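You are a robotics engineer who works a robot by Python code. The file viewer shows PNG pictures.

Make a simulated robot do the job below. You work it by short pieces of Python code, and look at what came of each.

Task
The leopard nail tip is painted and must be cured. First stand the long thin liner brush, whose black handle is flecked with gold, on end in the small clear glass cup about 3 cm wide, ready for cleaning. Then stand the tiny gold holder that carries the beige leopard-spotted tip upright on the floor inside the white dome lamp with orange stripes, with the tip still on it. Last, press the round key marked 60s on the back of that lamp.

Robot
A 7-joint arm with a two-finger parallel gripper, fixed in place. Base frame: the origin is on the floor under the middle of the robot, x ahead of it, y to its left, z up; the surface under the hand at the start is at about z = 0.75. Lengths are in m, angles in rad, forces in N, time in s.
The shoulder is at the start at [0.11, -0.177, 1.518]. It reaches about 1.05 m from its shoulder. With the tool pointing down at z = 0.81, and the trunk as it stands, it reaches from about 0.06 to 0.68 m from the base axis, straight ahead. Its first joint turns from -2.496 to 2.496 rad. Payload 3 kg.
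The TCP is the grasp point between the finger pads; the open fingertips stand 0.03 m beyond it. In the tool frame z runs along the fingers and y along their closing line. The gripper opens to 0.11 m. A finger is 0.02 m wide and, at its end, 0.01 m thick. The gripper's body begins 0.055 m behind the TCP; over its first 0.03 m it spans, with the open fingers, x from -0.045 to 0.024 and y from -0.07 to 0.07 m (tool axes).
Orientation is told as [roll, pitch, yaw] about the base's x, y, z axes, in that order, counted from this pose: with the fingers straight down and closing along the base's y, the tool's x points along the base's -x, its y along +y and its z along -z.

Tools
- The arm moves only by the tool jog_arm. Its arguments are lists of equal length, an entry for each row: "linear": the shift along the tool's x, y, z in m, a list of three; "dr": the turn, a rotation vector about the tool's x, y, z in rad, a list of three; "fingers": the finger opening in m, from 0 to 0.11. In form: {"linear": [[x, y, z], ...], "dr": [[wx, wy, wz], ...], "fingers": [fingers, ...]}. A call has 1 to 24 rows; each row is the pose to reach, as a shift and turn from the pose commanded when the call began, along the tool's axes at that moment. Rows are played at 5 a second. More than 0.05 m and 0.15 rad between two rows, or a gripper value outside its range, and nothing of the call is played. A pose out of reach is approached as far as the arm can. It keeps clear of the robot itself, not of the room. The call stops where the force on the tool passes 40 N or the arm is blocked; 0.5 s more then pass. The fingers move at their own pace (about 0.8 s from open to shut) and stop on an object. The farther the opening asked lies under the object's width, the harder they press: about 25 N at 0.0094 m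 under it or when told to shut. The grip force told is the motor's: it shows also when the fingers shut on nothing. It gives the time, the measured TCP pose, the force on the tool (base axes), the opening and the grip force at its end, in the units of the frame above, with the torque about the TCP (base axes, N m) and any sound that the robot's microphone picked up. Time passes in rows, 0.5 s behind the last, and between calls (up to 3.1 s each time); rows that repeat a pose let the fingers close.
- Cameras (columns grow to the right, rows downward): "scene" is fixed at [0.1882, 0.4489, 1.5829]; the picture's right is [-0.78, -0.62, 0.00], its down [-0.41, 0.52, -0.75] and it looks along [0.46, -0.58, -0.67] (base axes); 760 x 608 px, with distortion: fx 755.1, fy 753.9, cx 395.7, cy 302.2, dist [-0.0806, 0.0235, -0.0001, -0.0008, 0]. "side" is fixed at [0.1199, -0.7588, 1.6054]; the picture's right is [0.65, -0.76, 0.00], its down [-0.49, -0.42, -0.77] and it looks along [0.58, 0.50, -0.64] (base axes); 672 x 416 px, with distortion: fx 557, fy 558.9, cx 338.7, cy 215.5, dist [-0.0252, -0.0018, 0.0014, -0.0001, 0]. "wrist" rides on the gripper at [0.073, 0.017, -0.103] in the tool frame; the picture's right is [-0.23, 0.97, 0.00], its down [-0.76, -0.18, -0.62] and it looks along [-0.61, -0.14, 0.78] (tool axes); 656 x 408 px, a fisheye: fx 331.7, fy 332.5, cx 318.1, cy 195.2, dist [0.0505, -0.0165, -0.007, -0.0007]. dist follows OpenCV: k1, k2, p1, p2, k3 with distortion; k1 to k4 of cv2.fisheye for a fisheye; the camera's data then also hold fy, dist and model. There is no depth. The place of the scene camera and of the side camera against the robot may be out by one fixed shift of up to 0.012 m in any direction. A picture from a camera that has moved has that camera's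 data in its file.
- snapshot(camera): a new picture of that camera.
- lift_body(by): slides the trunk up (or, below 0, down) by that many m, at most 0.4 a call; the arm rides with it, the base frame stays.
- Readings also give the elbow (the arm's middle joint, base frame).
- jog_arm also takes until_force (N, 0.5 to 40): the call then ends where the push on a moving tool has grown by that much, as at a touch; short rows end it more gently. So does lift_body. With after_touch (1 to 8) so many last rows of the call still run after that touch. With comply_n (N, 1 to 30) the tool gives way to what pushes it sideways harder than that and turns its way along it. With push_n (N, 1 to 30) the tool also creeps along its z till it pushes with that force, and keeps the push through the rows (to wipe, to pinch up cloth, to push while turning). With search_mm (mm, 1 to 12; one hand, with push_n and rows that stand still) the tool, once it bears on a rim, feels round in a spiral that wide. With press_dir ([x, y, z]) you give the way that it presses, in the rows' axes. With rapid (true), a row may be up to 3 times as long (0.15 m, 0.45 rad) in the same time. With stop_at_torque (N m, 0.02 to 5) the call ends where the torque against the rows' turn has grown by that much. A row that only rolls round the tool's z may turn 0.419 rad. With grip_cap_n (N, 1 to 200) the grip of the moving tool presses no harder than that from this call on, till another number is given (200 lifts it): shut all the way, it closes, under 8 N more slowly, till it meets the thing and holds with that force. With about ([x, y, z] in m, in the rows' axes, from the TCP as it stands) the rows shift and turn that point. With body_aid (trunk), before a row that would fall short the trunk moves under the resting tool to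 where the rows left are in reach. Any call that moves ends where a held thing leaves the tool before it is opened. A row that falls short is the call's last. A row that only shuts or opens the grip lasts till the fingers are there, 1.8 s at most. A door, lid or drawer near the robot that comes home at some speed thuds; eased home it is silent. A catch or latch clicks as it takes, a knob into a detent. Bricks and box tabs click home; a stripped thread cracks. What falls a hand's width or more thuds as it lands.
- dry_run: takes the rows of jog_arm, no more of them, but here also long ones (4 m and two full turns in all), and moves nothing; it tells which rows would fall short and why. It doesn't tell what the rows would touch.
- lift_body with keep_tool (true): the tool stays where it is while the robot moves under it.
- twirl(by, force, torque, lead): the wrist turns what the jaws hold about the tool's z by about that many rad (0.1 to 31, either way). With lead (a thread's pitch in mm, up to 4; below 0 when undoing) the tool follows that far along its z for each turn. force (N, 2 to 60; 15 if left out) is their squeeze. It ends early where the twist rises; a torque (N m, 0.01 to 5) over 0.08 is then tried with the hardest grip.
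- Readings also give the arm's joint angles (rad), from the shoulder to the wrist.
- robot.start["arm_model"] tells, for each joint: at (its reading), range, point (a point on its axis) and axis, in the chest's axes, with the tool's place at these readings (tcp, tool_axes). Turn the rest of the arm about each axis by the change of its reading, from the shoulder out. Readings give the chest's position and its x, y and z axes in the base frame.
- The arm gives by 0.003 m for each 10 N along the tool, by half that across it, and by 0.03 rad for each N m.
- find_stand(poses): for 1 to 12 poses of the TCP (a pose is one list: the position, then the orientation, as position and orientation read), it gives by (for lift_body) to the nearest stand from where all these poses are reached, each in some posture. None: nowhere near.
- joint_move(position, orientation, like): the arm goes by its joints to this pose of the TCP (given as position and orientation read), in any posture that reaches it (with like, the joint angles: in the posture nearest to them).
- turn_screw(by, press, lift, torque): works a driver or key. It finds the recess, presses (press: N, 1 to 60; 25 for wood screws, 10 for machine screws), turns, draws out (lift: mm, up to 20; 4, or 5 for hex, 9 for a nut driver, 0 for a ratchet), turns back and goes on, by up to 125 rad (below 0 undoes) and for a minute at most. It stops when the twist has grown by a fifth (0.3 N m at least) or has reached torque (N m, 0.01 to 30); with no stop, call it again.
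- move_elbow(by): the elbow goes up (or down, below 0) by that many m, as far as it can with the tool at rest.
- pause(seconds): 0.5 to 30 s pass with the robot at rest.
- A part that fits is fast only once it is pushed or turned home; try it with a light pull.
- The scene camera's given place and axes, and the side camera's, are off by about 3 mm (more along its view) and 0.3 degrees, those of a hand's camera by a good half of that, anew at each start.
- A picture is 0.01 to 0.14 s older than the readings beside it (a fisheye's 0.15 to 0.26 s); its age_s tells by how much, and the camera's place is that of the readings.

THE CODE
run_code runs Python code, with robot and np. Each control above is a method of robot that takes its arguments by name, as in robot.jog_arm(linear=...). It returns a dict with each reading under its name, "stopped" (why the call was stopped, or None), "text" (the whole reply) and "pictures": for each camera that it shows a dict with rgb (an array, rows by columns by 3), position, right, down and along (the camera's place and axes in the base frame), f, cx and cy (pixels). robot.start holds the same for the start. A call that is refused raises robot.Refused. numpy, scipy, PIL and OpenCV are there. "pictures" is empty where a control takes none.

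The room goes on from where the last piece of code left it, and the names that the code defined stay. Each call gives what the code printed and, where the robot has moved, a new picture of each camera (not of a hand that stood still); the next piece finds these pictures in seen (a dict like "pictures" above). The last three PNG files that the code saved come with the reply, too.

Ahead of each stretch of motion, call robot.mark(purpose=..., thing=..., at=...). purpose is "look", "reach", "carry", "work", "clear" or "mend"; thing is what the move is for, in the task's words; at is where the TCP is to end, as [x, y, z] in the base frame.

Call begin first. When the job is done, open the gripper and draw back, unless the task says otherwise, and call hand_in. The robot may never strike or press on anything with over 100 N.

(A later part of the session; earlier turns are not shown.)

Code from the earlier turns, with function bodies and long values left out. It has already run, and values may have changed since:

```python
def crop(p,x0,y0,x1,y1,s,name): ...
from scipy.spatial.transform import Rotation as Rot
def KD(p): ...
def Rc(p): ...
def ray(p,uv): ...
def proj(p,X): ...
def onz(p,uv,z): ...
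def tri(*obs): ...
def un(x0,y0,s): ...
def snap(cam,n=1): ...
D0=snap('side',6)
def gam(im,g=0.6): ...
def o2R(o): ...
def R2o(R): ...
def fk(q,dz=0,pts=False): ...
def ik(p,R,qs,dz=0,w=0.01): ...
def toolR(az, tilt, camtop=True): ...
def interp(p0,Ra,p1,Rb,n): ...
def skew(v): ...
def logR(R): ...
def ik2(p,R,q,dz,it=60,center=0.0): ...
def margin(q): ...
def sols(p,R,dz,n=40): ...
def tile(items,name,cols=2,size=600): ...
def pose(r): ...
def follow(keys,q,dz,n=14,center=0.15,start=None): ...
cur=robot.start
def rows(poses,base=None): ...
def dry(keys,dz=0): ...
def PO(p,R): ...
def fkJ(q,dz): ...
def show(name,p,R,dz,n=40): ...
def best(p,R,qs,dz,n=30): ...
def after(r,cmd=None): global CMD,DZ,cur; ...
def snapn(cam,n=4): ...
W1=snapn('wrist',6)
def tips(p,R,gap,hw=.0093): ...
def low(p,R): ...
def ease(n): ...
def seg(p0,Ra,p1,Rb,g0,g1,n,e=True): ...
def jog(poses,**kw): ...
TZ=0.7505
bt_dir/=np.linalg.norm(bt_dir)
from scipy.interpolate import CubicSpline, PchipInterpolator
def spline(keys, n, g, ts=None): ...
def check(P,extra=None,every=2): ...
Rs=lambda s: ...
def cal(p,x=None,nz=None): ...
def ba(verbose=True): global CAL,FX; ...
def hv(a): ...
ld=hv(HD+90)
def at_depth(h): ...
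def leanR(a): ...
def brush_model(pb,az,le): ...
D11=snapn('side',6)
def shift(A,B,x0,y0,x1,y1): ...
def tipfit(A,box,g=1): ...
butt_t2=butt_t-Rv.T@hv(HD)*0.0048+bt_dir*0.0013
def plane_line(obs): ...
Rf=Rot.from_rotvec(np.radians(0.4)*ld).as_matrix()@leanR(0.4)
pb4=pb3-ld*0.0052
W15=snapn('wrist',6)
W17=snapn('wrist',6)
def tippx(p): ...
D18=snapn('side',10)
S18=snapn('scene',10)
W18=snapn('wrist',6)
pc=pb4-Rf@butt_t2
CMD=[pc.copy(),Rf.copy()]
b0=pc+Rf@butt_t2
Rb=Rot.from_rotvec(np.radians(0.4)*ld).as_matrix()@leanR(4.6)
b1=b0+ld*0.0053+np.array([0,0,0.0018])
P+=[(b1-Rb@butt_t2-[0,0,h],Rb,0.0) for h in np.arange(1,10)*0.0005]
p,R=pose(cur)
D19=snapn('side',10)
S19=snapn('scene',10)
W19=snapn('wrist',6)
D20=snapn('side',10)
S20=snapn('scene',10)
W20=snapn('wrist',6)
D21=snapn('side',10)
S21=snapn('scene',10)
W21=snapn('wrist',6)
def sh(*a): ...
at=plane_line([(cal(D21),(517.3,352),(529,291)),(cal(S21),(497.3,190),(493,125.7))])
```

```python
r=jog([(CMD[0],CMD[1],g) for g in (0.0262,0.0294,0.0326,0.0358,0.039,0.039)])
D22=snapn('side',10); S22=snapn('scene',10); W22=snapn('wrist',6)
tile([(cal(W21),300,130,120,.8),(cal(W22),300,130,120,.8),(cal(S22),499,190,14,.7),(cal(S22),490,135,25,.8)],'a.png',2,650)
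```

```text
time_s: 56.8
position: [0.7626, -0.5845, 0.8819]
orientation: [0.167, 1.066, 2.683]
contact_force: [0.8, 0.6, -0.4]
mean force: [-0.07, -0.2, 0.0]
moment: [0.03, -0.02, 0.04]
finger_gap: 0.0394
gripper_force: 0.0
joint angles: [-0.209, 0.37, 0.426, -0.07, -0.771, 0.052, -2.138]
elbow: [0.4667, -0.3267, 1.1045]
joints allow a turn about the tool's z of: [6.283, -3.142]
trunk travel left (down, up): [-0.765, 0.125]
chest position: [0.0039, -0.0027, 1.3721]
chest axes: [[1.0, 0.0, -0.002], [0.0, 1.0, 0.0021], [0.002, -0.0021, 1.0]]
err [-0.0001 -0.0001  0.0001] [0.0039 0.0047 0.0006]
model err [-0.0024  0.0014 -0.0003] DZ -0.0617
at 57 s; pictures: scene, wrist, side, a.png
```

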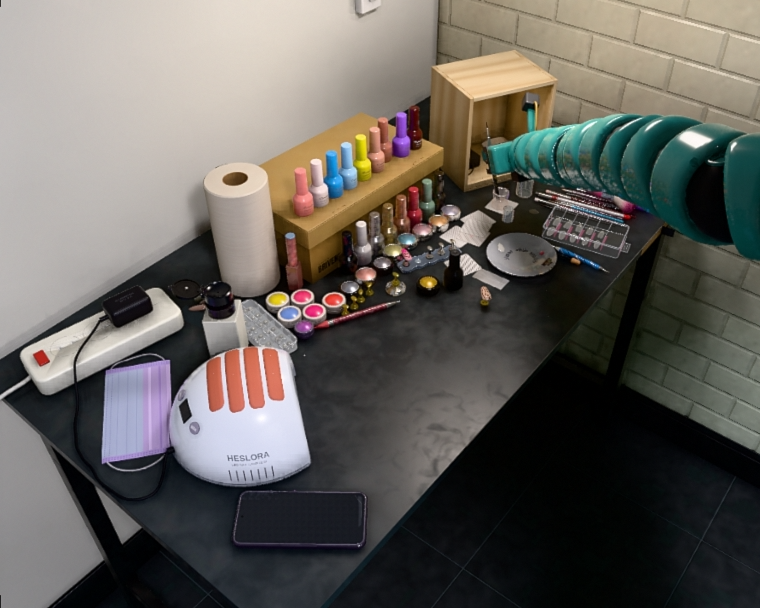

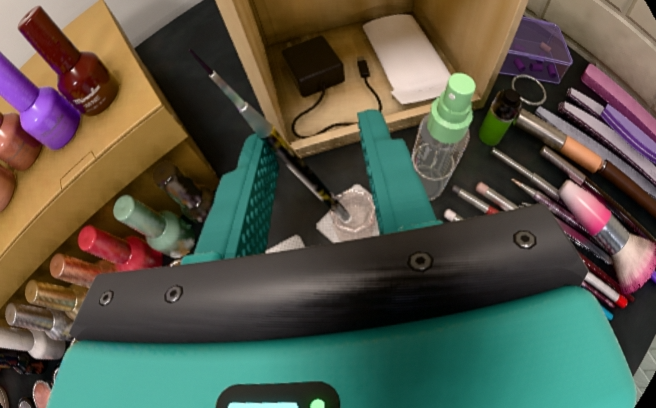

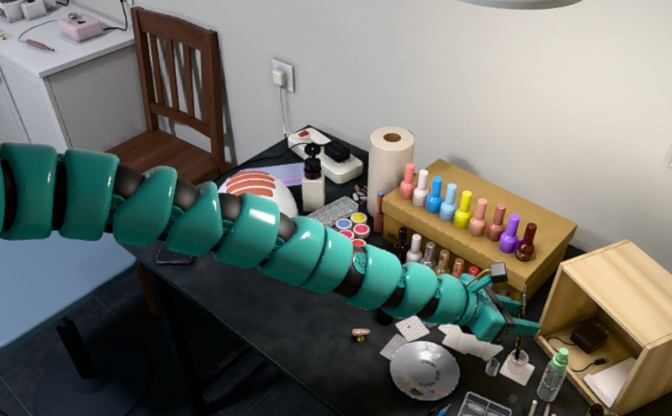

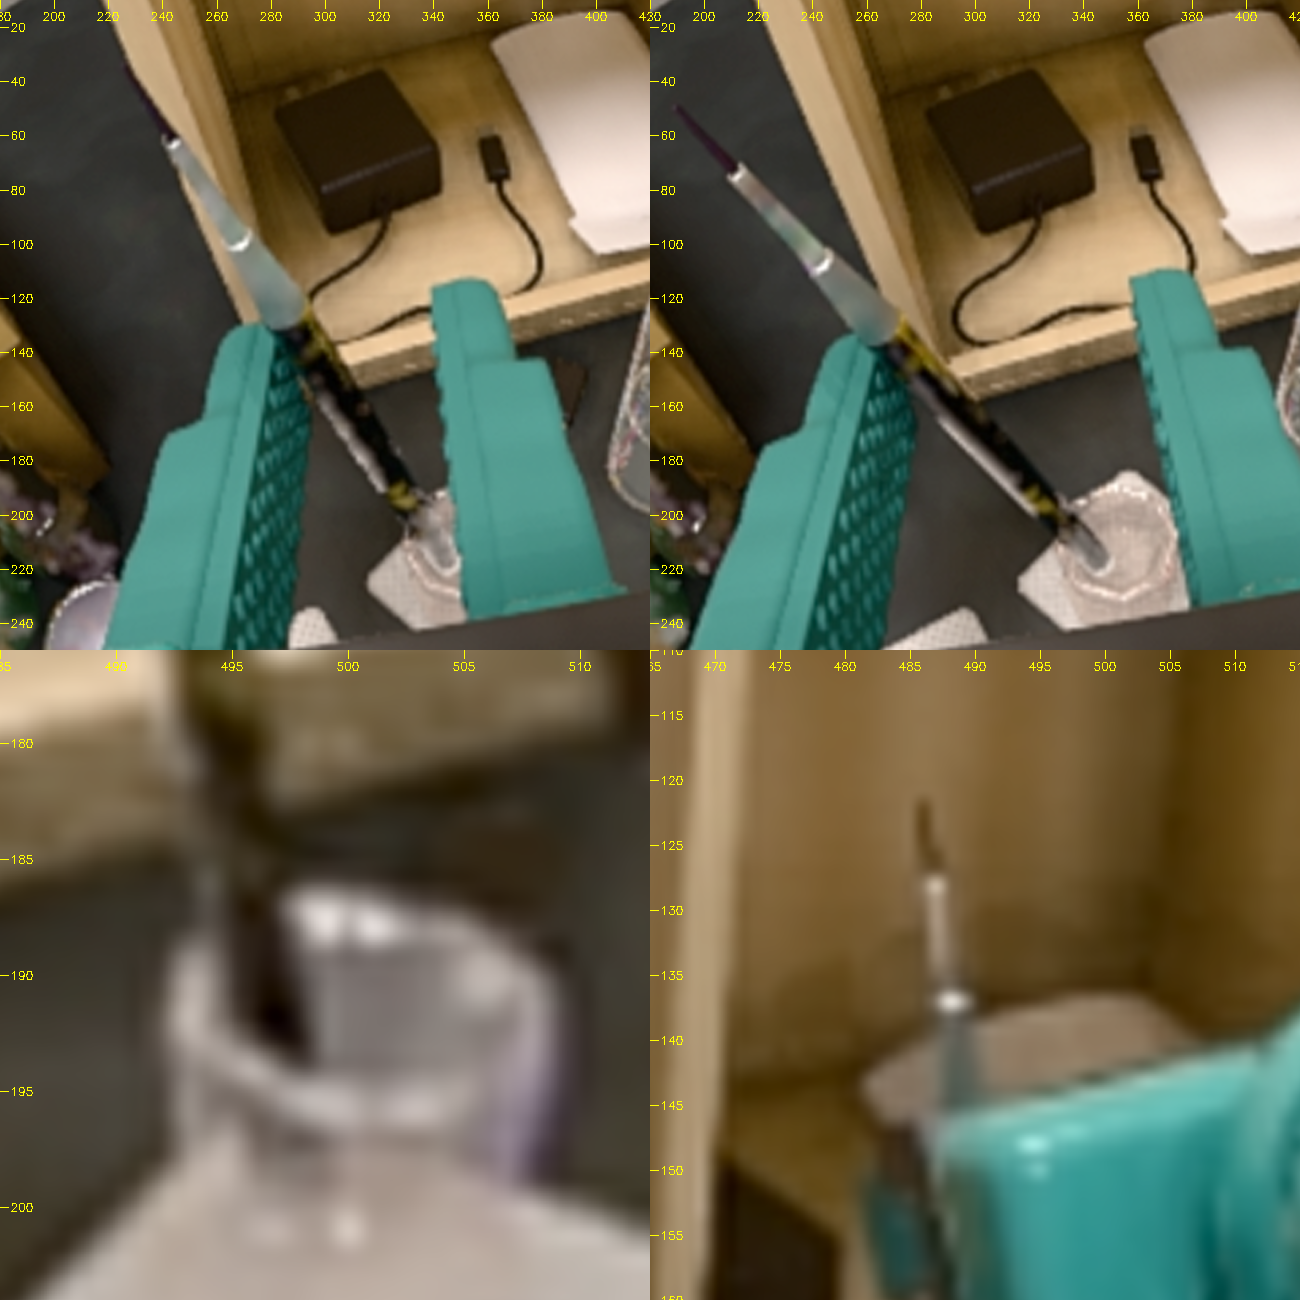

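```python
pc=b1-Rb@butt_t2; pc[2]=0.8819; CMD=[pc.copy(),Rb.copy()]
bs=pc+Rb@butt_t2; print(bs)
def LR(a): return Rot.from_rotvec(np.radians(0.4)*ld).as_matrix()@leanR(a)
bend=bs-ld*0.0128; bend[2]=0.7635+0.0023+0.0013
robot.mark(purpose='mend',thing='liner brush',at=(bend-LR(38.5)@butt_t2).tolist())
P=[]
for a_,g in [(5.4,.0345),(6.8,.028),(8.4,.0215),(10,.015),(11.2,.009),(12,0.0),(12.2,0.0)]:
    R=LR(a_); P.append((bs+np.array([0,0,0.0037*(np.sin(np.radians(a_))-np.sin(np.radians(4.6)))])-R@butt_t2,R,g))
r=jog(P)
W23=snapn('wrist',6); S23=snapn('scene',10); D23=snapn('side',10)
print('in hand',sh(W19,W23,262,20,300,95),'cup',sh(S22,S23,502,186,514,200),sh(D22,D23,522,351,531,363))
tile([(cal(W19),300,90,80,.8),(cal(W23),300,90,80,.8)],'a.png',2,650)
```

```text
[ 0.7753 -0.6049  0.7636]
time_s: 58.5
position: [0.7705, -0.5728, 0.8804]
orientation: [0.428, 1.031, 2.905]
contact_force: [-0.2, -0.2, 0.2]
moment: [0.0, 0.01, 0.02]
finger_gap: 0.0063
gripper_force: 21.1
joint angles: [-0.236, 0.339, 0.401, -0.028, -0.784, -0.009, -2.147]
elbow: [0.4671, -0.3105, 1.0922]
joints allow a turn about the tool's z of: [5.585, -2.793]
trunk travel left (down, up): [-0.765, 0.125]
chest position: [0.0039, -0.0027, 1.3721]
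chest axes: [[1.0, 0.0, -0.0021], [0.0, 1.0, 0.0021], [0.0021, -0.0021, 1.0]]
err [-0.0014 -0.0008  0.0003] [ 0.0001  0.0038 -0.0009]
model err [-0.0035  0.0015 -0.002 ] DZ -0.0617
in hand [14.9115 34.4721] cup [0.154  0.0499] [-0.0893  0.2045]
at 59 s; pictures: scene, wrist, side, a.png
```

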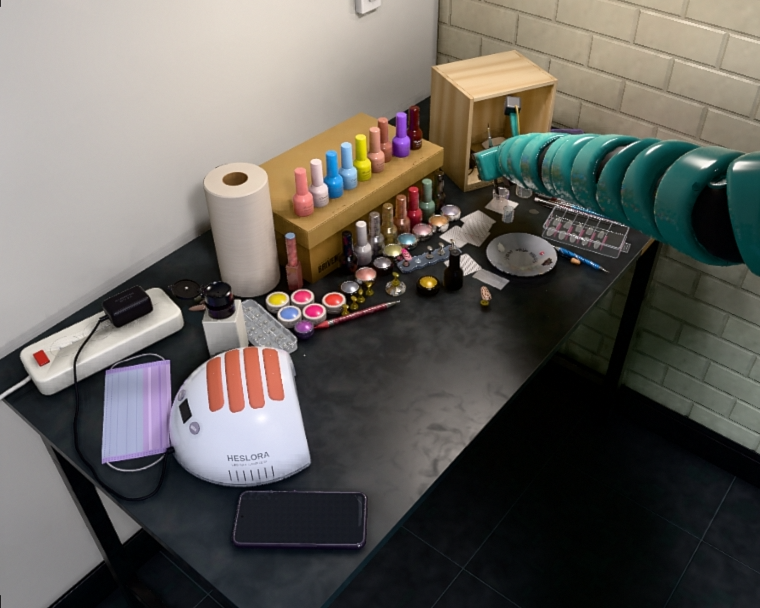

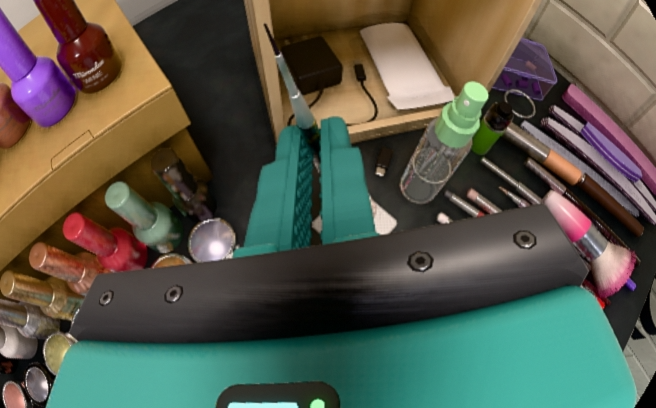

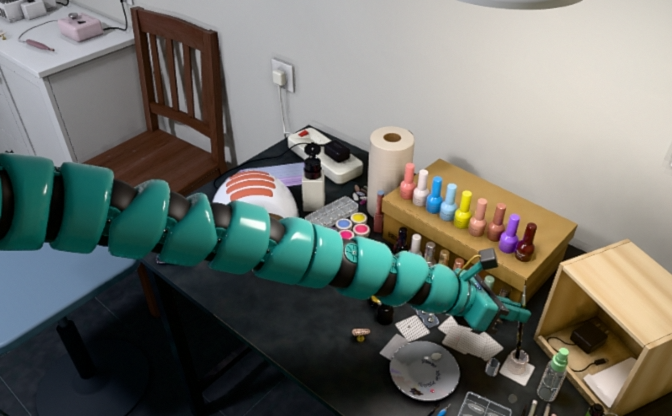

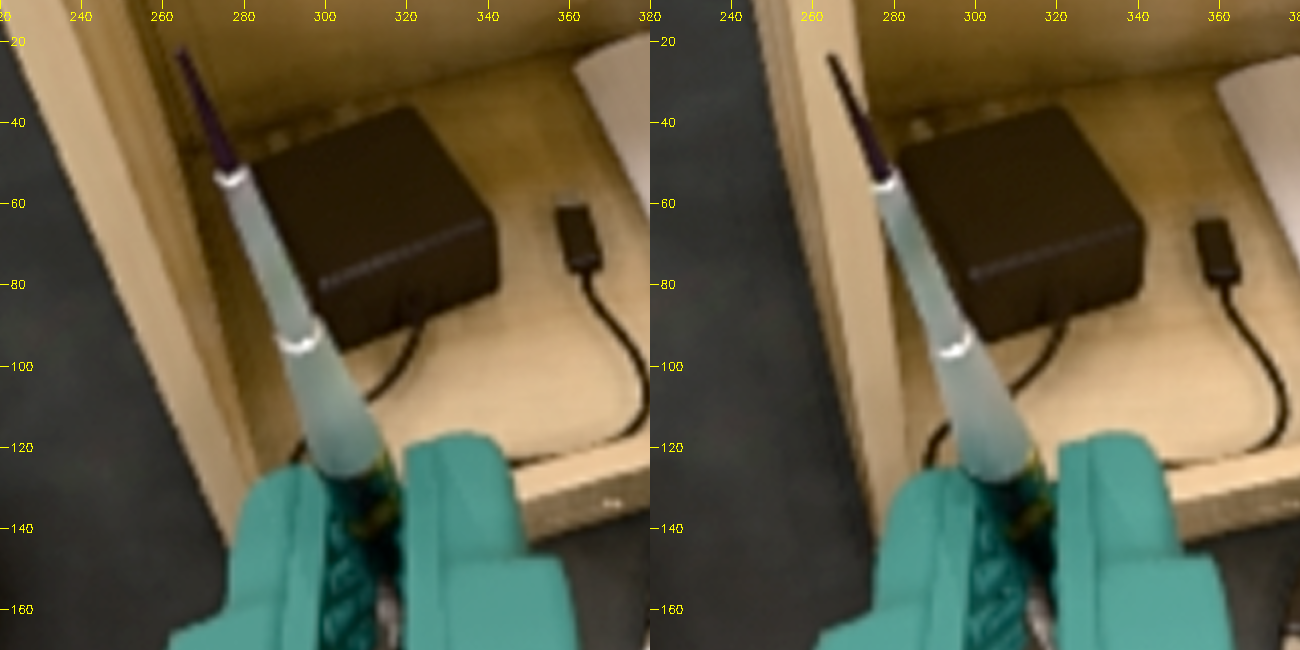

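```python
bs2=CMD[0]+CMD[1]@butt_t2
P=[]
for s in ease(11):
    a_=12.2+(38.3-12.2)*s; R=LR(a_); b=bs2+(bend-bs2)*s
    b[2]=0.7635+0.0037*np.sin(np.radians(a_))+0.0016*min(1,s*8+.3); P.append((b-R@butt_t2,R,0.0))
pe=P[-1][0]; Re=P[-1][1]
P+=[(pe-[0,0,h],Re,0.0) for h in np.arange(1,10)*0.0005]
r=jog(P,until_force=1.4)
p,R=pose(cur); print('butt',p+R@butt_t2)
D24=snapn('side',10); S24=snapn('scene',6); W24=snapn('wrist',6)
print('cup side',sh(D23,D24,522,351,531,363))
tile([(cal(D23),519,360,20,.9),(cal(D24),519,360,20,.9),(cal(D11),519,360,20,.9),(cal(D0),519,360,20,.9)],'a.png',2,650)
```

```text
time_s: 60.7
position: [0.7859, -0.554, 0.8684]
orientation: [0.846, 0.876, -3.032]
contact_force: [0.7, -0.3, 0.8]
moment: [0.08, 0.09, -0.03]
finger_gap: 0.0063
gripper_force: 21.4
joint angles: [0.023, 0.295, 0.197, 0.073, -0.998, -0.14, -2.271]
elbow: [0.4622, -0.2992, 1.0489]
joints allow a turn about the tool's z of: [5.236, -1.92]
trunk travel left (down, up): [-0.765, 0.125]
chest position: [0.0038, -0.0028, 1.3721]
chest axes: [[1.0, -0.0004, -0.002], [0.0004, 1.0, 0.0021], [0.002, -0.0021, 1.0]]
stopped in row 8: the force on the tool changed by as much as was asked; the commanded pose now lies on the row's line, as far along as the tool got
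err [-0.0063 -0.0113  0.0124] [ 0.1421 -0.091  -0.0036]
model err [-0.0069  0.0009 -0.0018] DZ -0.0617
butt [ 0.7704 -0.6125  0.7641]
cup side [-0.1019 -0.9027]
at 61 s; pictures: scene, wrist, side, a.png
```

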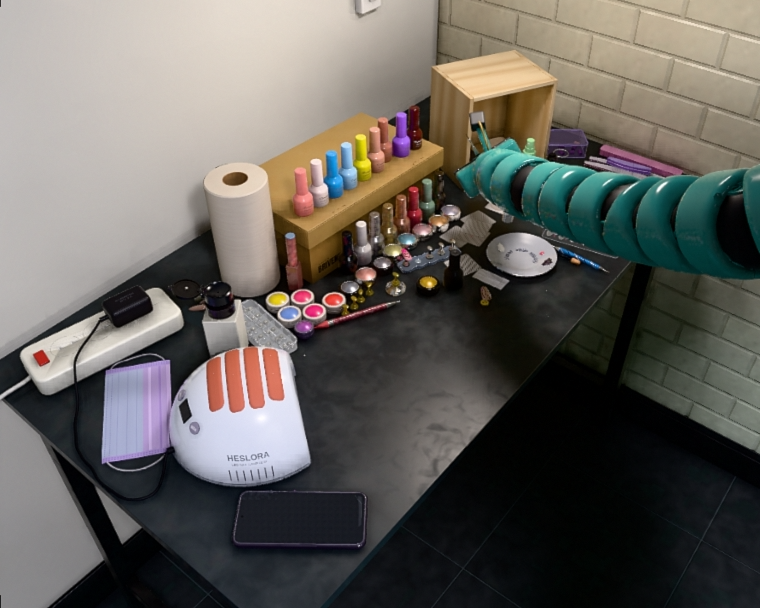

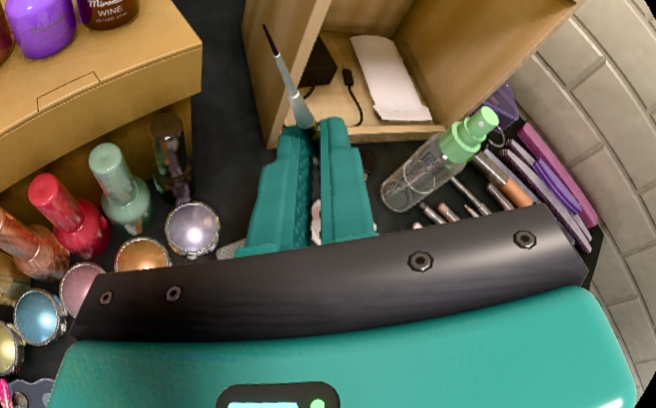

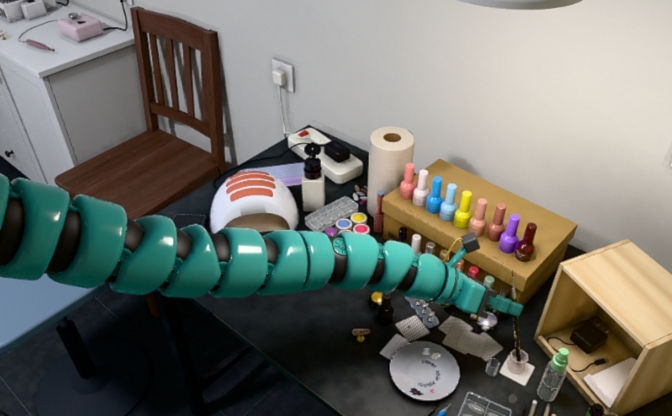

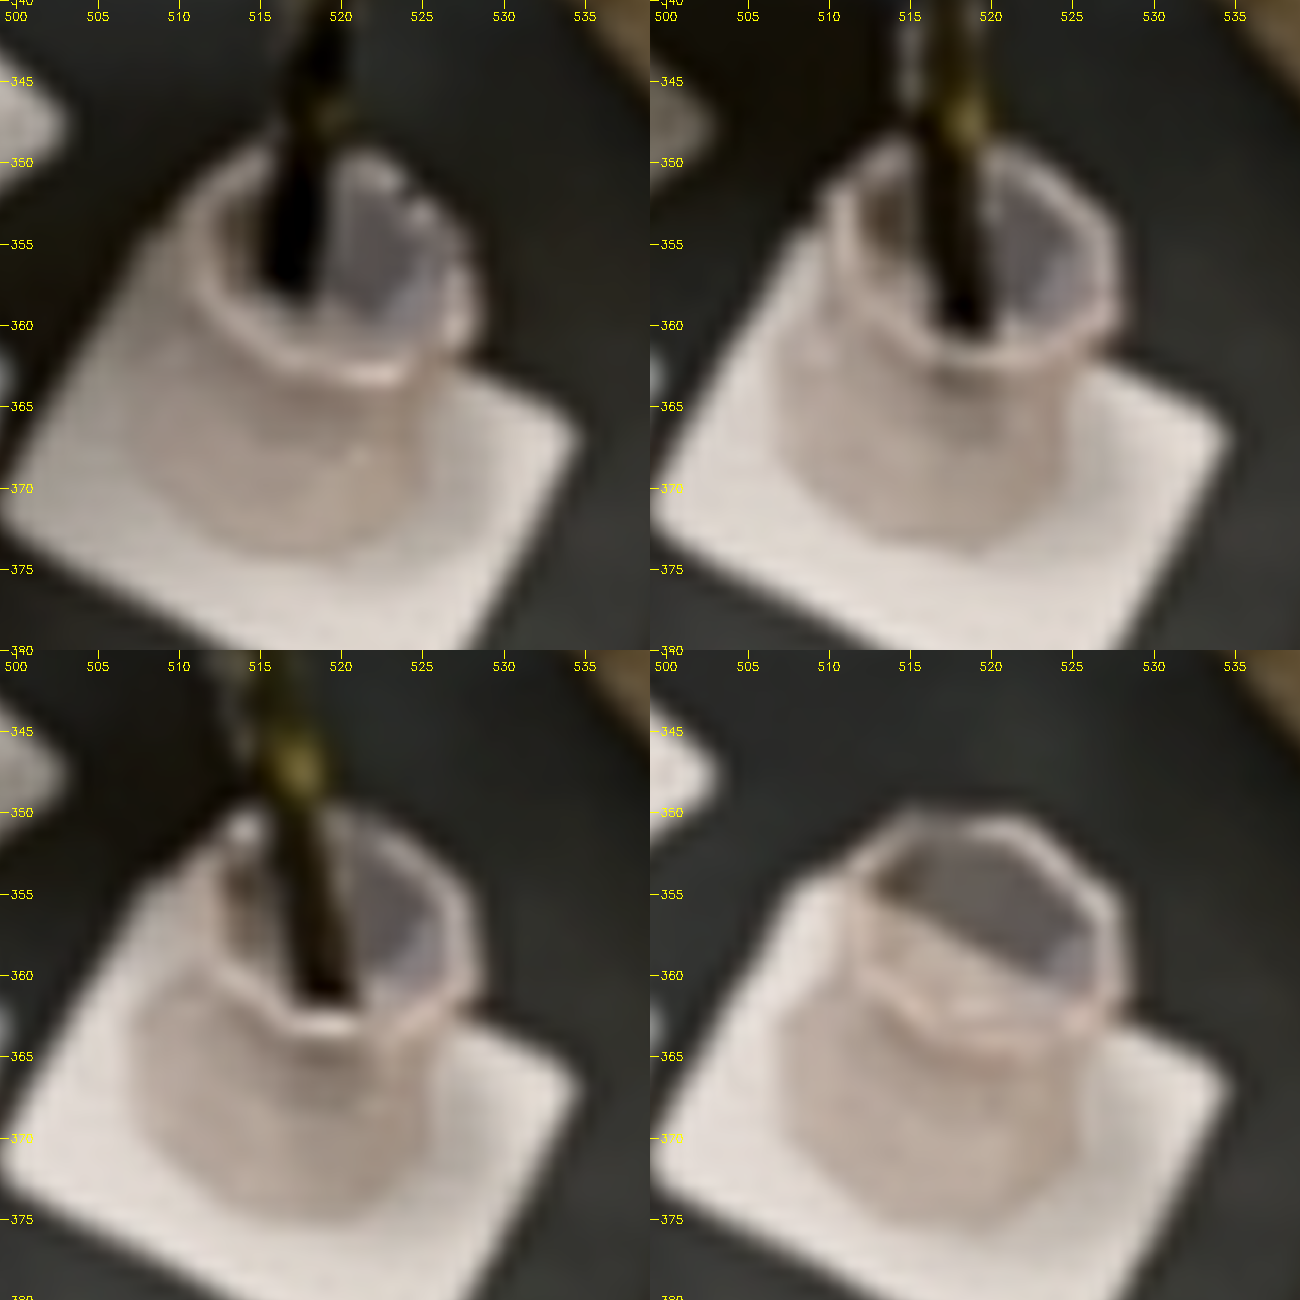

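```python
R=pose(cur)[1]; a0=np.degrees(np.arctan2((R@-bt_dir)@ld,(R@-bt_dir)[2])); print(a0)
CMD[1]=LR(a0); bs3=CMD[0]+CMD[1]@butt_t2
P=[(CMD[0]+[0,0,0.0018],CMD[1],0.0)]
for s in ease(7):
    a_=a0+(38.0-a0)*s; R=LR(a_); b=bs3-ld*0.0028*s; b[2]=bs3[2]+0.0027
    P.append((b-R@butt_t2,R,0.0))
r=jog(P,until_force=3)
D25=snapn('side',10); print('cup side',sh(D24,D25,522,351,531,363),sh(D24,D25,503,364,530,378))
p,R=pose(cur); print('butt',p+R@butt_t2)
tile([(cal(D24),519,360,20,.9),(cal(D25),519,360,20,.9)],'a.png',2,650)
```

```text
28.643912087639098
time_s: 63.4
position: [0.7906, -0.5427, 0.8607]
orientation: [1.016, 0.757, -2.908]
contact_force: [-0.3, -0.1, -0.3]
moment: [0.01, 0.0, -0.01]
finger_gap: 0.0063
gripper_force: 21.3
joint angles: [0.223, 0.326, 0.047, 0.028, -1.536, -0.185, -2.018]
elbow: [0.4819, -0.2899, 1.0507]
joints allow a turn about the tool's z of: [5.061, -1.396]
trunk travel left (down, up): [-0.765, 0.125]
chest position: [0.004, -0.0026, 1.3721]
chest axes: [[1.0, -0.0001, -0.0021], [0.0001, 1.0, 0.002], [0.0021, -0.002, 1.0]]
err [-0.0029  0.0003  0.0002] [ 0.0026  0.0088 -0.0045]
model err [-0.0041  0.0005 -0.0007] DZ -0.0617
cup side [0.0765 0.5859] [0.1187 0.2421]
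butt [ 0.7654 -0.6146  0.7672]
at 63 s; pictures: scene, wrist, side, a.png
```

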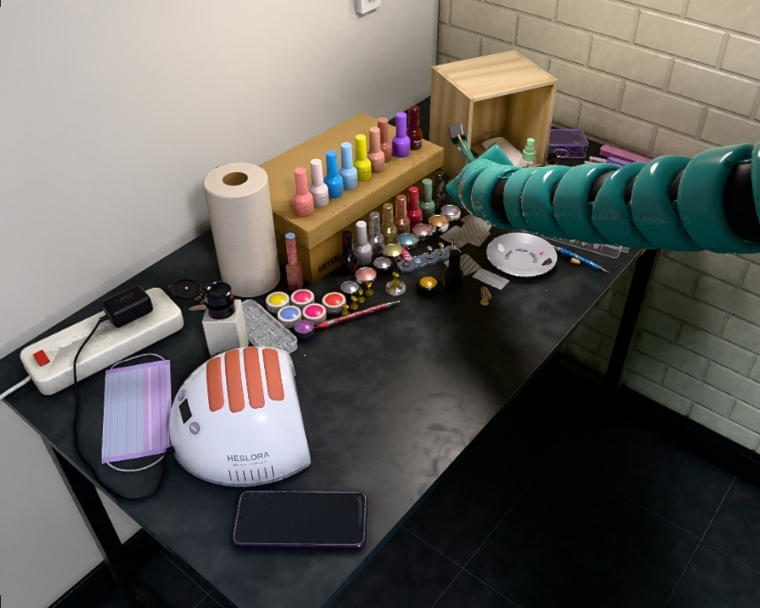

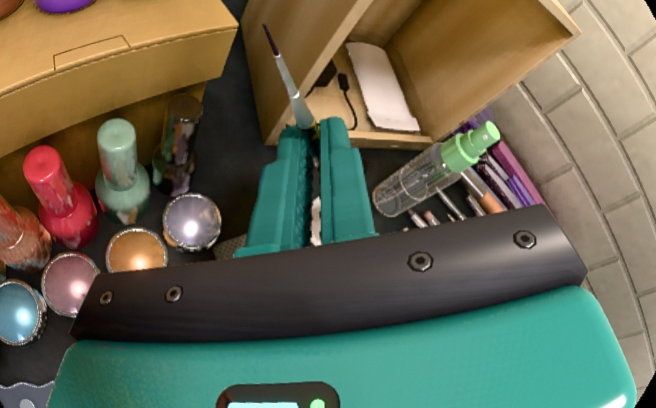

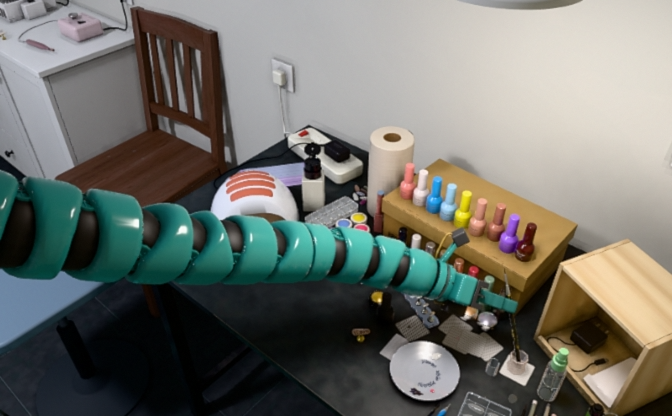

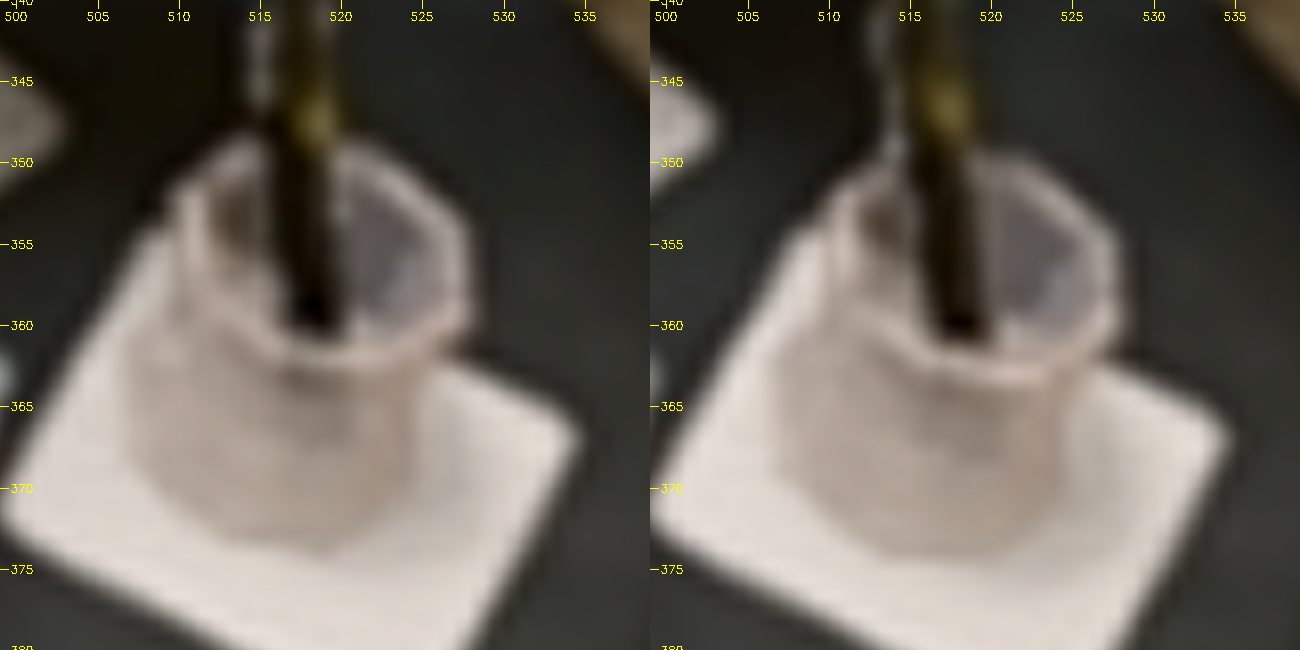

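```python
r=jog([(CMD[0]-[0,0,h],CMD[1],0.0) for h in np.arange(1,11)*0.0005],until_force=1.4)
p,R=pose(cur); print('butt',p+R@butt_t2)
D26=snapn('side',10); print('cup side',sh(D25,D26,522,351,531,363),sh(D25,D26,503,364,530,378))
if r['stopped']:
    robot.mark(purpose='clear',thing='liner brush',at=CMD[0].tolist())
    r=jog([(CMD[0],CMD[1],g) for g in (0.0095,0.0128,0.0161,0.0194,0.0227,0.026,0.0293,0.0326,0.036)])
    D27=snapn('side',10); S27=snapn('scene',10); W27=snapn('wrist',6)
    tile([(cal(D27),519,360,20,.9),(cal(W27),290,130,110,.7),(cal(D27),505,285,25,.7),(cal(S27),458,155,25,.7)],'a.png',2,700)
```

```text
time_s: 65.3
position: [0.791, -0.5415, 0.8588]
orientation: [1.019, 0.758, -2.906]
contact_force: [-0.5, 0.8, 1.0]
moment: [-0.09, 0.01, 0.0]
finger_gap: 0.0063
gripper_force: 21.1
joint angles: [0.246, 0.332, 0.033, 0.019, -1.592, -0.187, -1.969]
elbow: [0.4854, -0.2903, 1.0525]
joints allow a turn about the tool's z of: [4.887, -1.396]
trunk travel left (down, up): [-0.765, 0.125]
chest position: [0.0039, -0.0025, 1.3721]
chest axes: [[1.0, 0.0, -0.002], [0.0, 1.0, 0.002], [0.002, -0.002, 1.0]]
stopped in row 7: the force on the tool changed by as much as was asked; the commanded pose now lies on the row's line, as far along as the tool got
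err [-0.0025  0.0015  0.0033] [ 0.0007  0.0073 -0.0046]
model err [-0.0021 -0.0005  0.0023] DZ -0.0617
butt [ 0.766  -0.6135  0.7654]
cup side [0.0457 0.1489] [0.1316 0.1074]
time_s: 67.4
position: [0.7908, -0.5416, 0.8587]
orientation: [1.014, 0.762, -2.909]
contact_force: [-0.9, 0.1, -0.1]
mean force: [0.06, 0.1, 0.17]
moment: [0.04, 0.0, 0.03]
finger_gap: 0.0367
gripper_force: 0.1
joint angles: [0.237, 0.328, 0.04, 0.023, -1.571, -0.185, -1.984]
elbow: [0.4837, -0.2913, 1.0496]
joints allow a turn about the tool's z of: [4.887, -1.396]
trunk travel left (down, up): [-0.765, 0.125]
chest position: [0.004, -0.0026, 1.3721]
chest axes: [[1.0, 0.0, -0.0021], [0.0, 1.0, 0.0021], [0.0021, -0.0021, 1.0]]
err [-0.0002 -0.0001 -0.0001] [ 0.0045 -0.0031  0.0004]
model err [-0.0049 -0.0014 -0.0006] DZ -0.0617
at 67 s; pictures: scene, wrist, side, a.png
```

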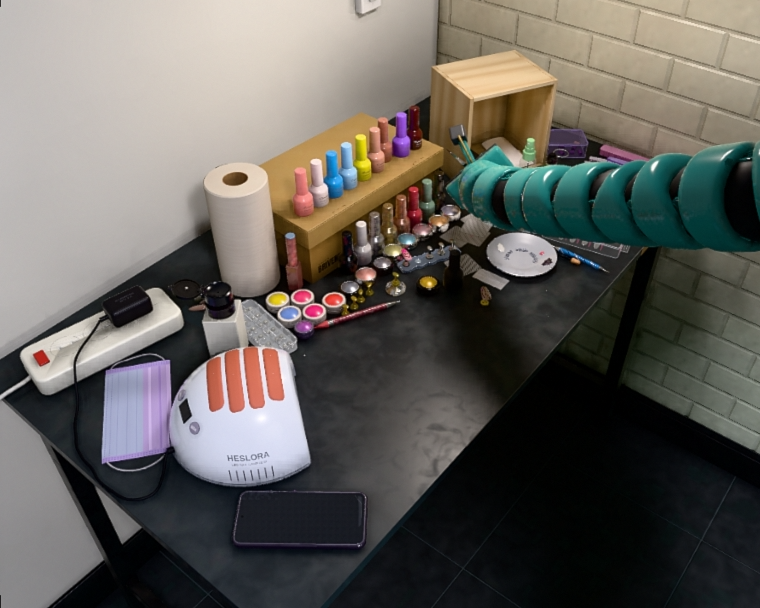

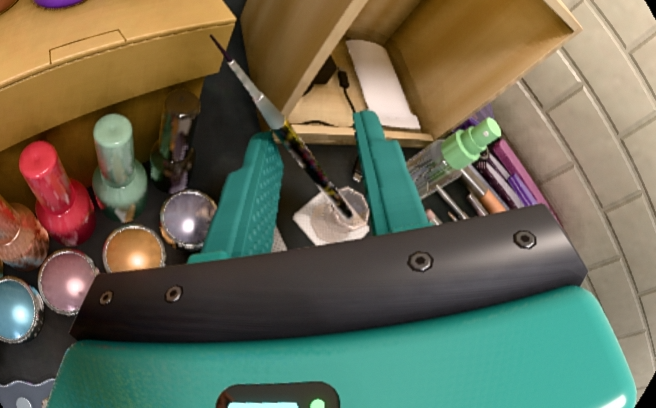

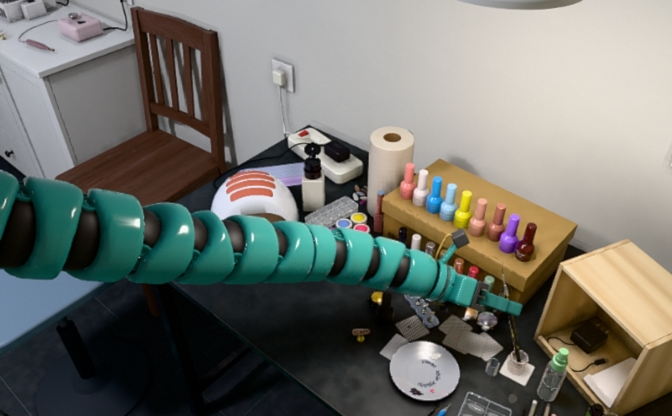

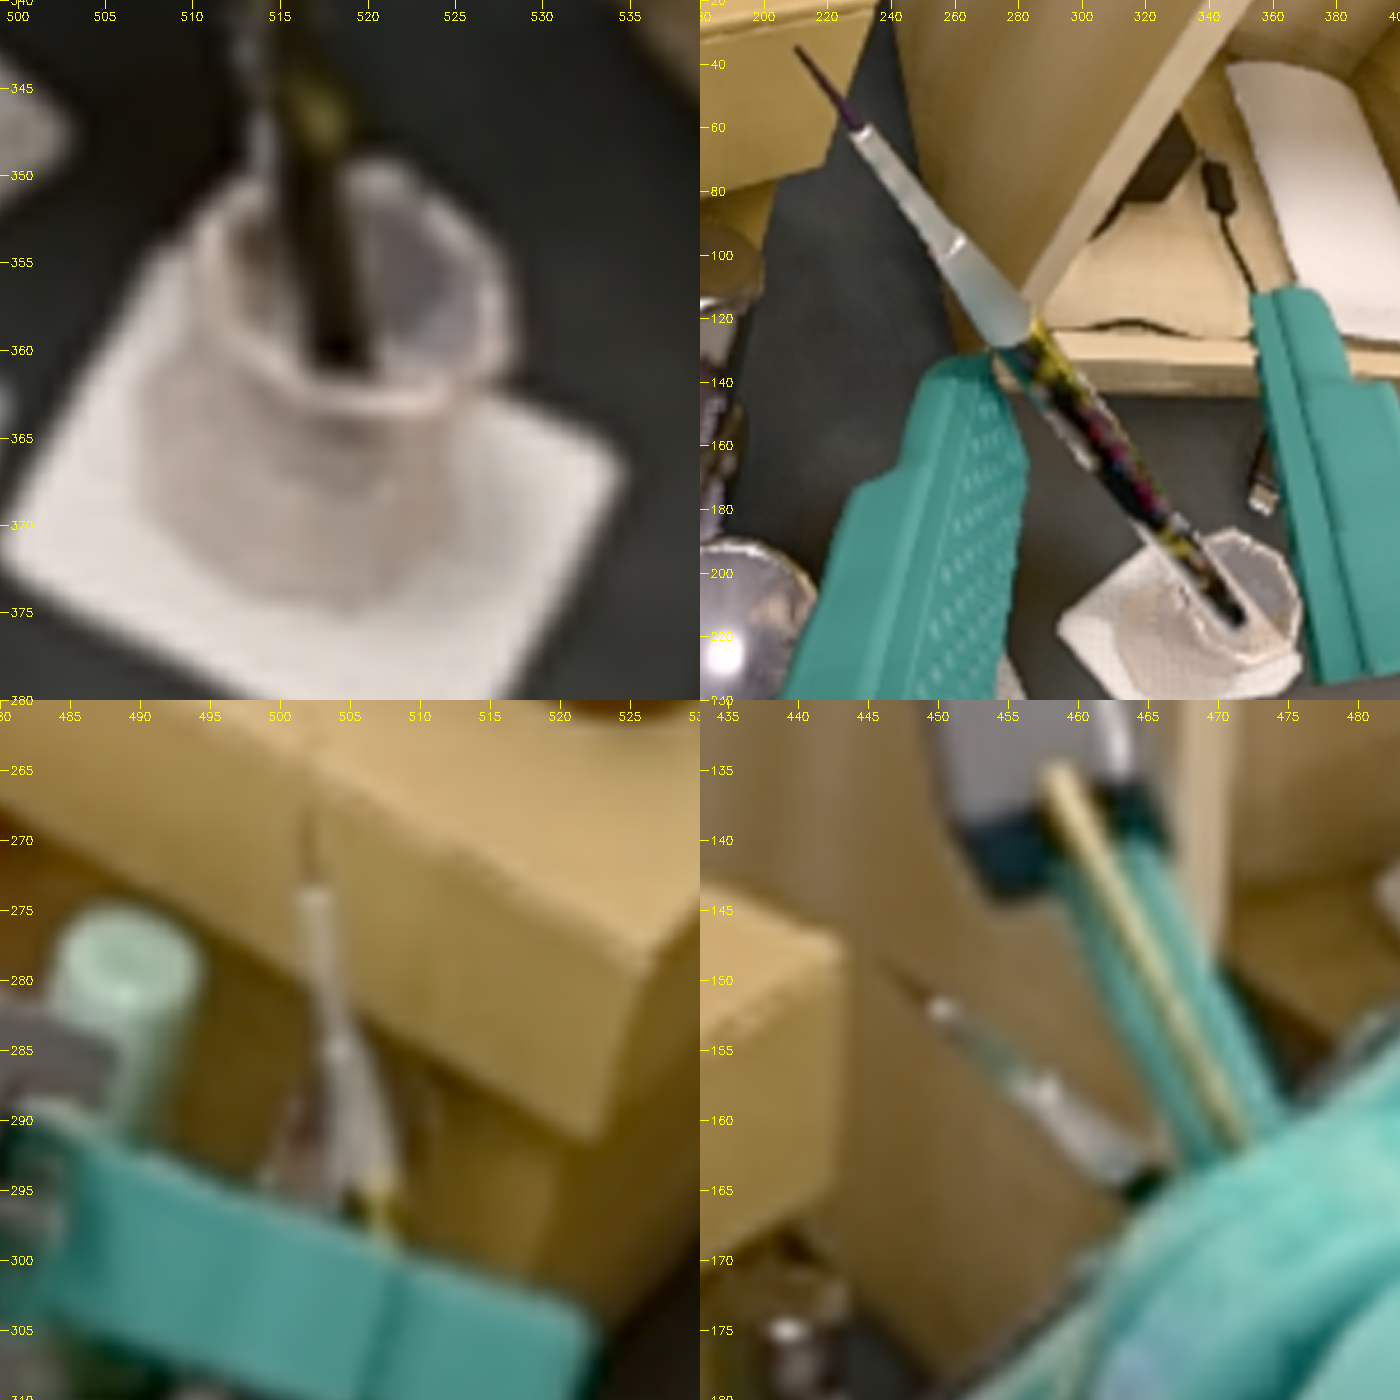

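```python
Wc=cal(W27); Dc=cal(D27); Sc=cal(S27)
ft=tri((Dc,(502.5,273.3)),(Sc,(450,151.7)),(Wc,(230,60.5))); ft2=tri((Dc,(502.5,273.3)),(Sc,(450,151.7)))
fb=tri((Dc,(506.8,294.3)),(Sc,(463.3,163.8)),(Wc,(277.5,122.5)))
print(ft,ft2,fb)
at=plane_line([(Dc,(518.4,360),(502.5,273.3)),(Wc,(348.5,215),(230,60.5))])
d=at(.88)-at(.77); d/=np.linalg.norm(d); print('lean',np.degrees(np.arccos(d[2])),'az',np.degrees(np.arctan2(d[1],d[0])),at(.766),at(.782),at(ft[0][2]))
print('butt end',ft[0]-d*0.1635)
print('cup',tri((Dc,(519,356)),(Wc,(349,206))))
# same measure with the brush held at a known 38 degrees
D25c=cal(D26)
tile([(cal(W27),349,208,26,.9),(cal(D26),512,300,35,.7),(cal(D27),512,300,35,.7),(cal(D11),512,300,35,.7)],'a.png',2,700)
```

```text
(array([ 0.834 , -0.523 ,  0.8837]), array([0.0004, 0.0013, 0.0013])) (array([ 0.8338, -0.5236,  0.8844]), array([0.0006, 0.0006])) (array([ 0.819 , -0.5447,  0.8556]), array([0.0007, 0.0006, 0.0008]))
lean 44.75027062826695 az 53.643726314541624 [ 0.7675 -0.6154  0.766 ] [ 0.7769 -0.6026  0.782 ] [ 0.8366 -0.5214  0.8837]
butt end [ 0.7658 -0.6157  0.7676]
cup (array([ 0.7733, -0.6087,  0.7805]), array([0.0002, 0.0002]))
at 67 s; pictures: a.png
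```

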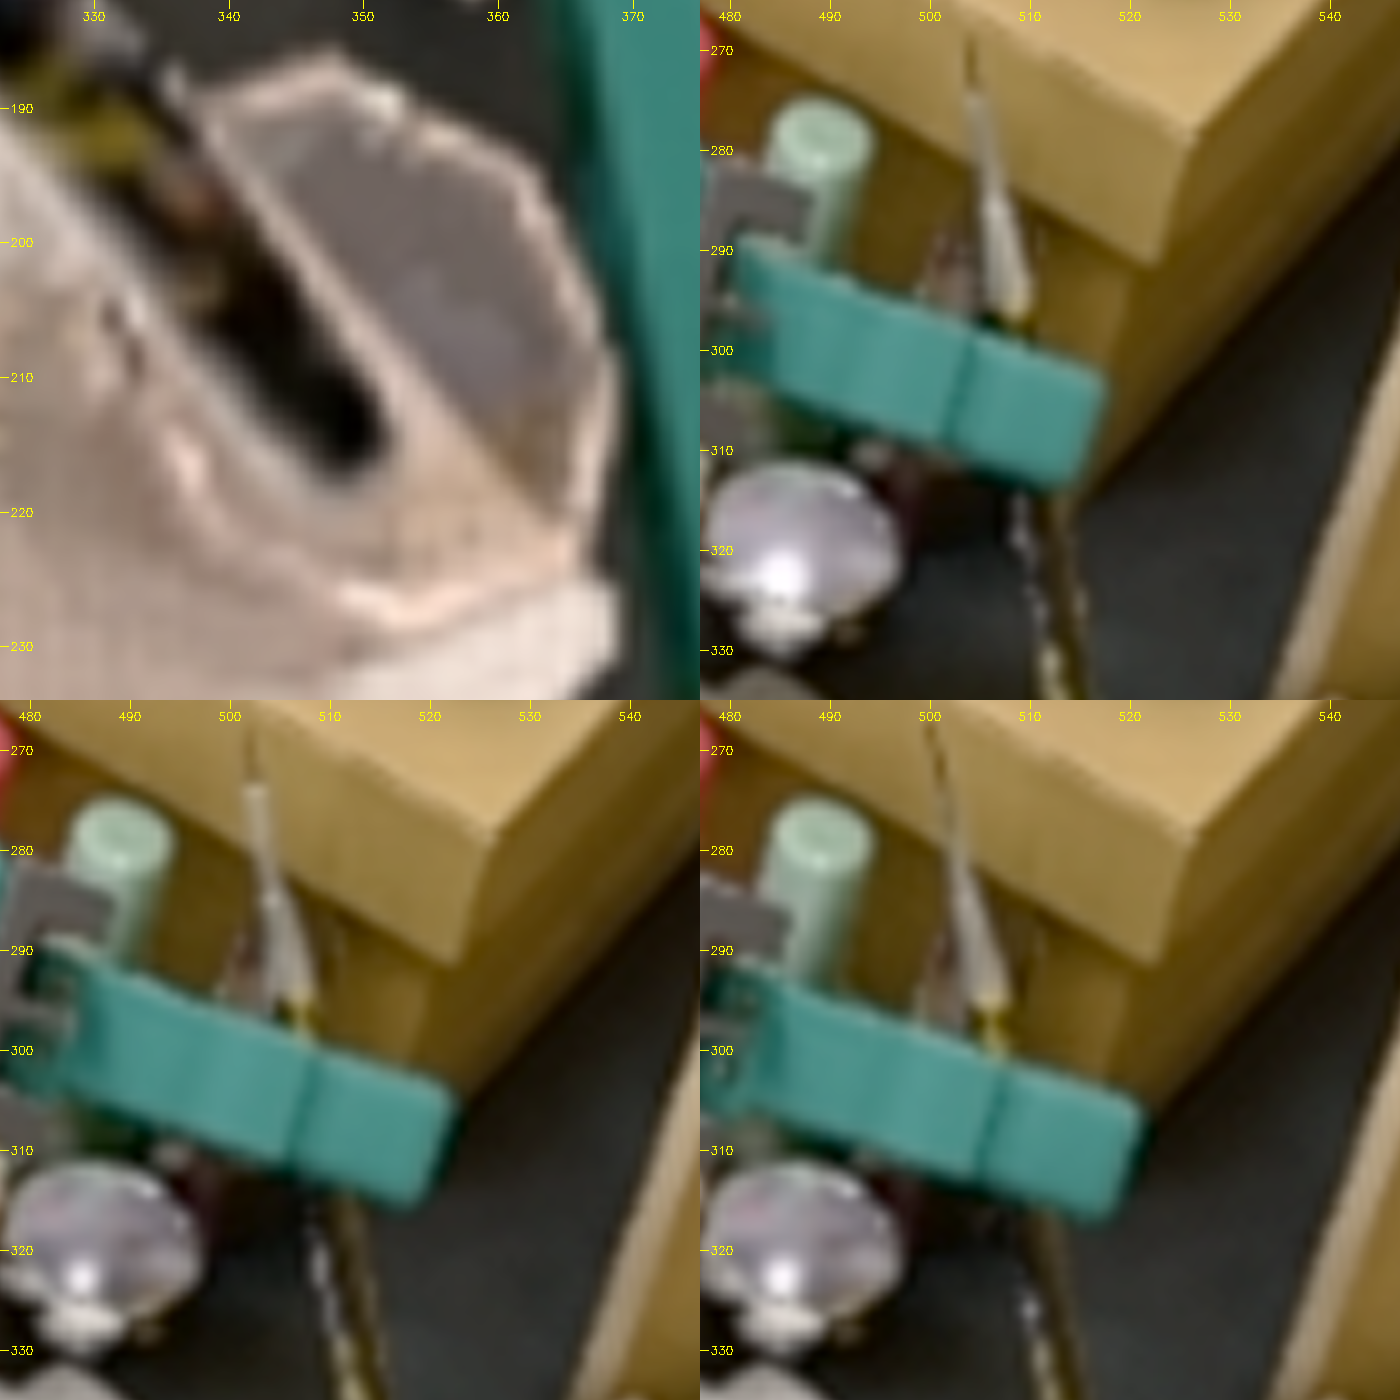

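```python
Wl=cal(W1); Dc=cal(D0); b=un(150,120,5)
LL,LRr=FX['lampL'],FX['lampR']; fd=(LRr-LL); fd[2]=0; fd/=np.linalg.norm(fd); nin=np.array([-fd[1],fd[0],0]); LM=(LL+LRr)/2; LM[2]=TZ
print('mid',LM,'inward az',np.degrees(np.arctan2(nin[1],nin[0])),'width',np.linalg.norm(LL-LRr))
def lampc(X): return np.array([(X-LM)@fd,(X-LM)@nin,X[2]-TZ])
def match(pA,uvA,pB,curveB):
    C=np.array(curveB,float); t=np.linspace(0,len(C)-1,200); cs=CubicSpline(np.arange(len(C)),C)(t)
    R_=[tri((pA,uvA),(pB,tuple(u))) for u in cs]; k=int(np.argmin([r[1][0] for r in R_])); return R_[k]
archW=[(267.5,212),(269,222),(274,231),(282,238),(295,243),(310,244.5),(330,243),(345,238),(355,231),(360.5,220),(362,206)]
for u in [(372,560),(400,515),(450,483),(510,467),(560,464),(620,470),(670,497),(693,535)]:
    X,e=match(Dc,b(*u),Wl,archW); print('arch',lampc(X),e[0].round(4))
floorW=[(267.5,207.5),(280,208),(300,208),(320,207),(340,205.3),(361,202.8)]
for u in [(400,588),(450,575),(530,561),(620,555),(680,556)]:
    X,e=match(Dc,b(*u),Wl,floorW); print('floor',lampc(X),e[0].round(4))
print('stripe',lampc(FX['stripe1a']),'key1',lampc(FX['key1']))
HB=FX['holder base'].copy(); nd=FX['nail far']-FX['nail near']; HAZ=np.degrees(np.arctan2(nd[1],nd[0])); print(HB,HAZ)
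TILT=62.5
Rh=toolR(HAZ,TILT)
corner_t=np.array([-0.0095,0,0.03])
def tcp_for(corner,R): return corner-R@corner_t
ph=tcp_for(np.r_[HB[:2],TZ+0.0008]+hv(HAZ)*0.0012,Rh)
preh=ph-hv(HAZ)*0.035+[0,0,0.025]
p0,Ra=CMD
K=[(p0,Ra),(p0-Ra[:,2]*0.035,Ra),(np.array([0.70,-0.44,0.885]),toolR(-42,60)),(np.array([0.615,-0.335,0.862]),Rh),(preh,Rh)]
n=22; P=spline(K,n,list(np.r_[0.044,0.05,[0.05]*6,np.linspace(.05,.034,n-8)]))
def lowest(p,R):
    C=np.array([p+R@np.array([-.045,y,z]) for y in(-.07,0,.07) for z in(-.055,-.11)]+[p+R@np.array([-.01,y,.03]) for y in (-.035,.035)])
    dd=np.linalg.norm(C[:,:2]-[0.71,-0.366],axis=1); k=np.argmin(dd); return 'minz %.3f near bottle d%.3f z%.3f'%(C[:,2].min(),dd[k],C[k,2])
check(P,lowest)
```

```text
mid [0.7096 0.0019 0.7505] inward az 51.102459279200545 width 0.163365520732626
arch [-0.0677 -0.0049  0.0321] 0.0001
arch [-0.0527 -0.0022  0.0532] 0.0001
arch [-0.0297  0.0044  0.0623] 0.0003
arch [-0.0028  0.0072  0.065 ] 0.0002
arch [0.0194 0.0061 0.0643] 0.0001
arch [0.0453 0.0039 0.0585] 0.0001
arch [ 0.0658 -0.0049  0.0468] 0.0001
arch [ 0.073  -0.0288  0.0436] 0.0
floor [-0.0589  0.011  -0.0001] 0.0002
floor [-0.0362  0.0162 -0.0008] 0.0
floor [ 0.0006  0.0193 -0.0011] 0.0001
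floor [0.0414 0.0137 0.0004] 0.0002
floor [0.0685 0.007  0.0011] 0.0
stripe [-0.0437  0.0224  0.0938] key1 [-0.0499  0.1363  0.0748]
[ 0.6411 -0.3572  0.7516] -47.61096730266947
1 [ 0.7814 -0.5281  0.8663] [ 0.05  0.29  0.14  0.08 -1.22 -0.19 -2.24] e0.000 m0.76 minz 0.813 near bottle d0.044 z0.834
3 [ 0.7614 -0.5035  0.8751] [-0.17  0.23  0.25  0.16 -0.78 -0.23 -2.47] e0.000 m0.53 minz 0.823 near bottle d0.019 z0.844
5 [ 0.746  -0.487   0.8795] [-0.2   0.18  0.29  0.22 -0.5  -0.27 -2.51] e0.000 m0.49 minz 0.835 near bottle d0.020 z0.859
7 [ 0.733  -0.4741  0.8826] [-0.16  0.14  0.3   0.28 -0.32 -0.3  -2.45] e0.000 m0.55 minz 0.850 near bottle d0.016 z0.851
9 [ 0.7193 -0.4606  0.8844] [-0.1   0.12  0.3   0.33 -0.21 -0.31 -2.34] e0.000 m0.66 minz 0.857 near bottle d0.003 z0.866
11 [ 0.7018 -0.4419  0.885 ] [-0.08  0.09  0.29  0.37 -0.21 -0.33 -2.23] e0.000 m0.68 minz 0.861 near bottle d0.027 z0.873
13 [ 0.6724 -0.4077  0.8823] [-0.12  0.05  0.28  0.41 -0.31 -0.38 -2.11] e0.000 m0.70 minz 0.859 near bottle d0.032 z0.859
15 [ 0.6361 -0.3631  0.8737] [-0.2   0.01  0.25  0.45 -0.46 -0.43 -1.99] e0.000 m0.75 minz 0.851 near bottle d0.035 z0.851
17 [ 0.6135 -0.3327  0.8596] [-0.27 -0.01  0.22  0.46 -0.57 -0.45 -1.92] e0.000 m0.68 minz 0.837 near bottle d0.069 z0.837
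19 [ 0.6046 -0.3187  0.8183] [-0.35 -0.01  0.2   0.42 -0.65 -0.43 -1.8 ] e0.000 m0.74 minz 0.796 near bottle d0.085 z0.796
21 [ 0.6033 -0.3158  0.7986] [-0.37 -0.01  0.19  0.4  -0.68 -0.42 -1.74] e0.000 m0.79 minz 0.776 near bottle d0.088 z0.776
max step 0.029 0.107
every row is in reach
at 67 s; pictures: scene, wrist, side
```

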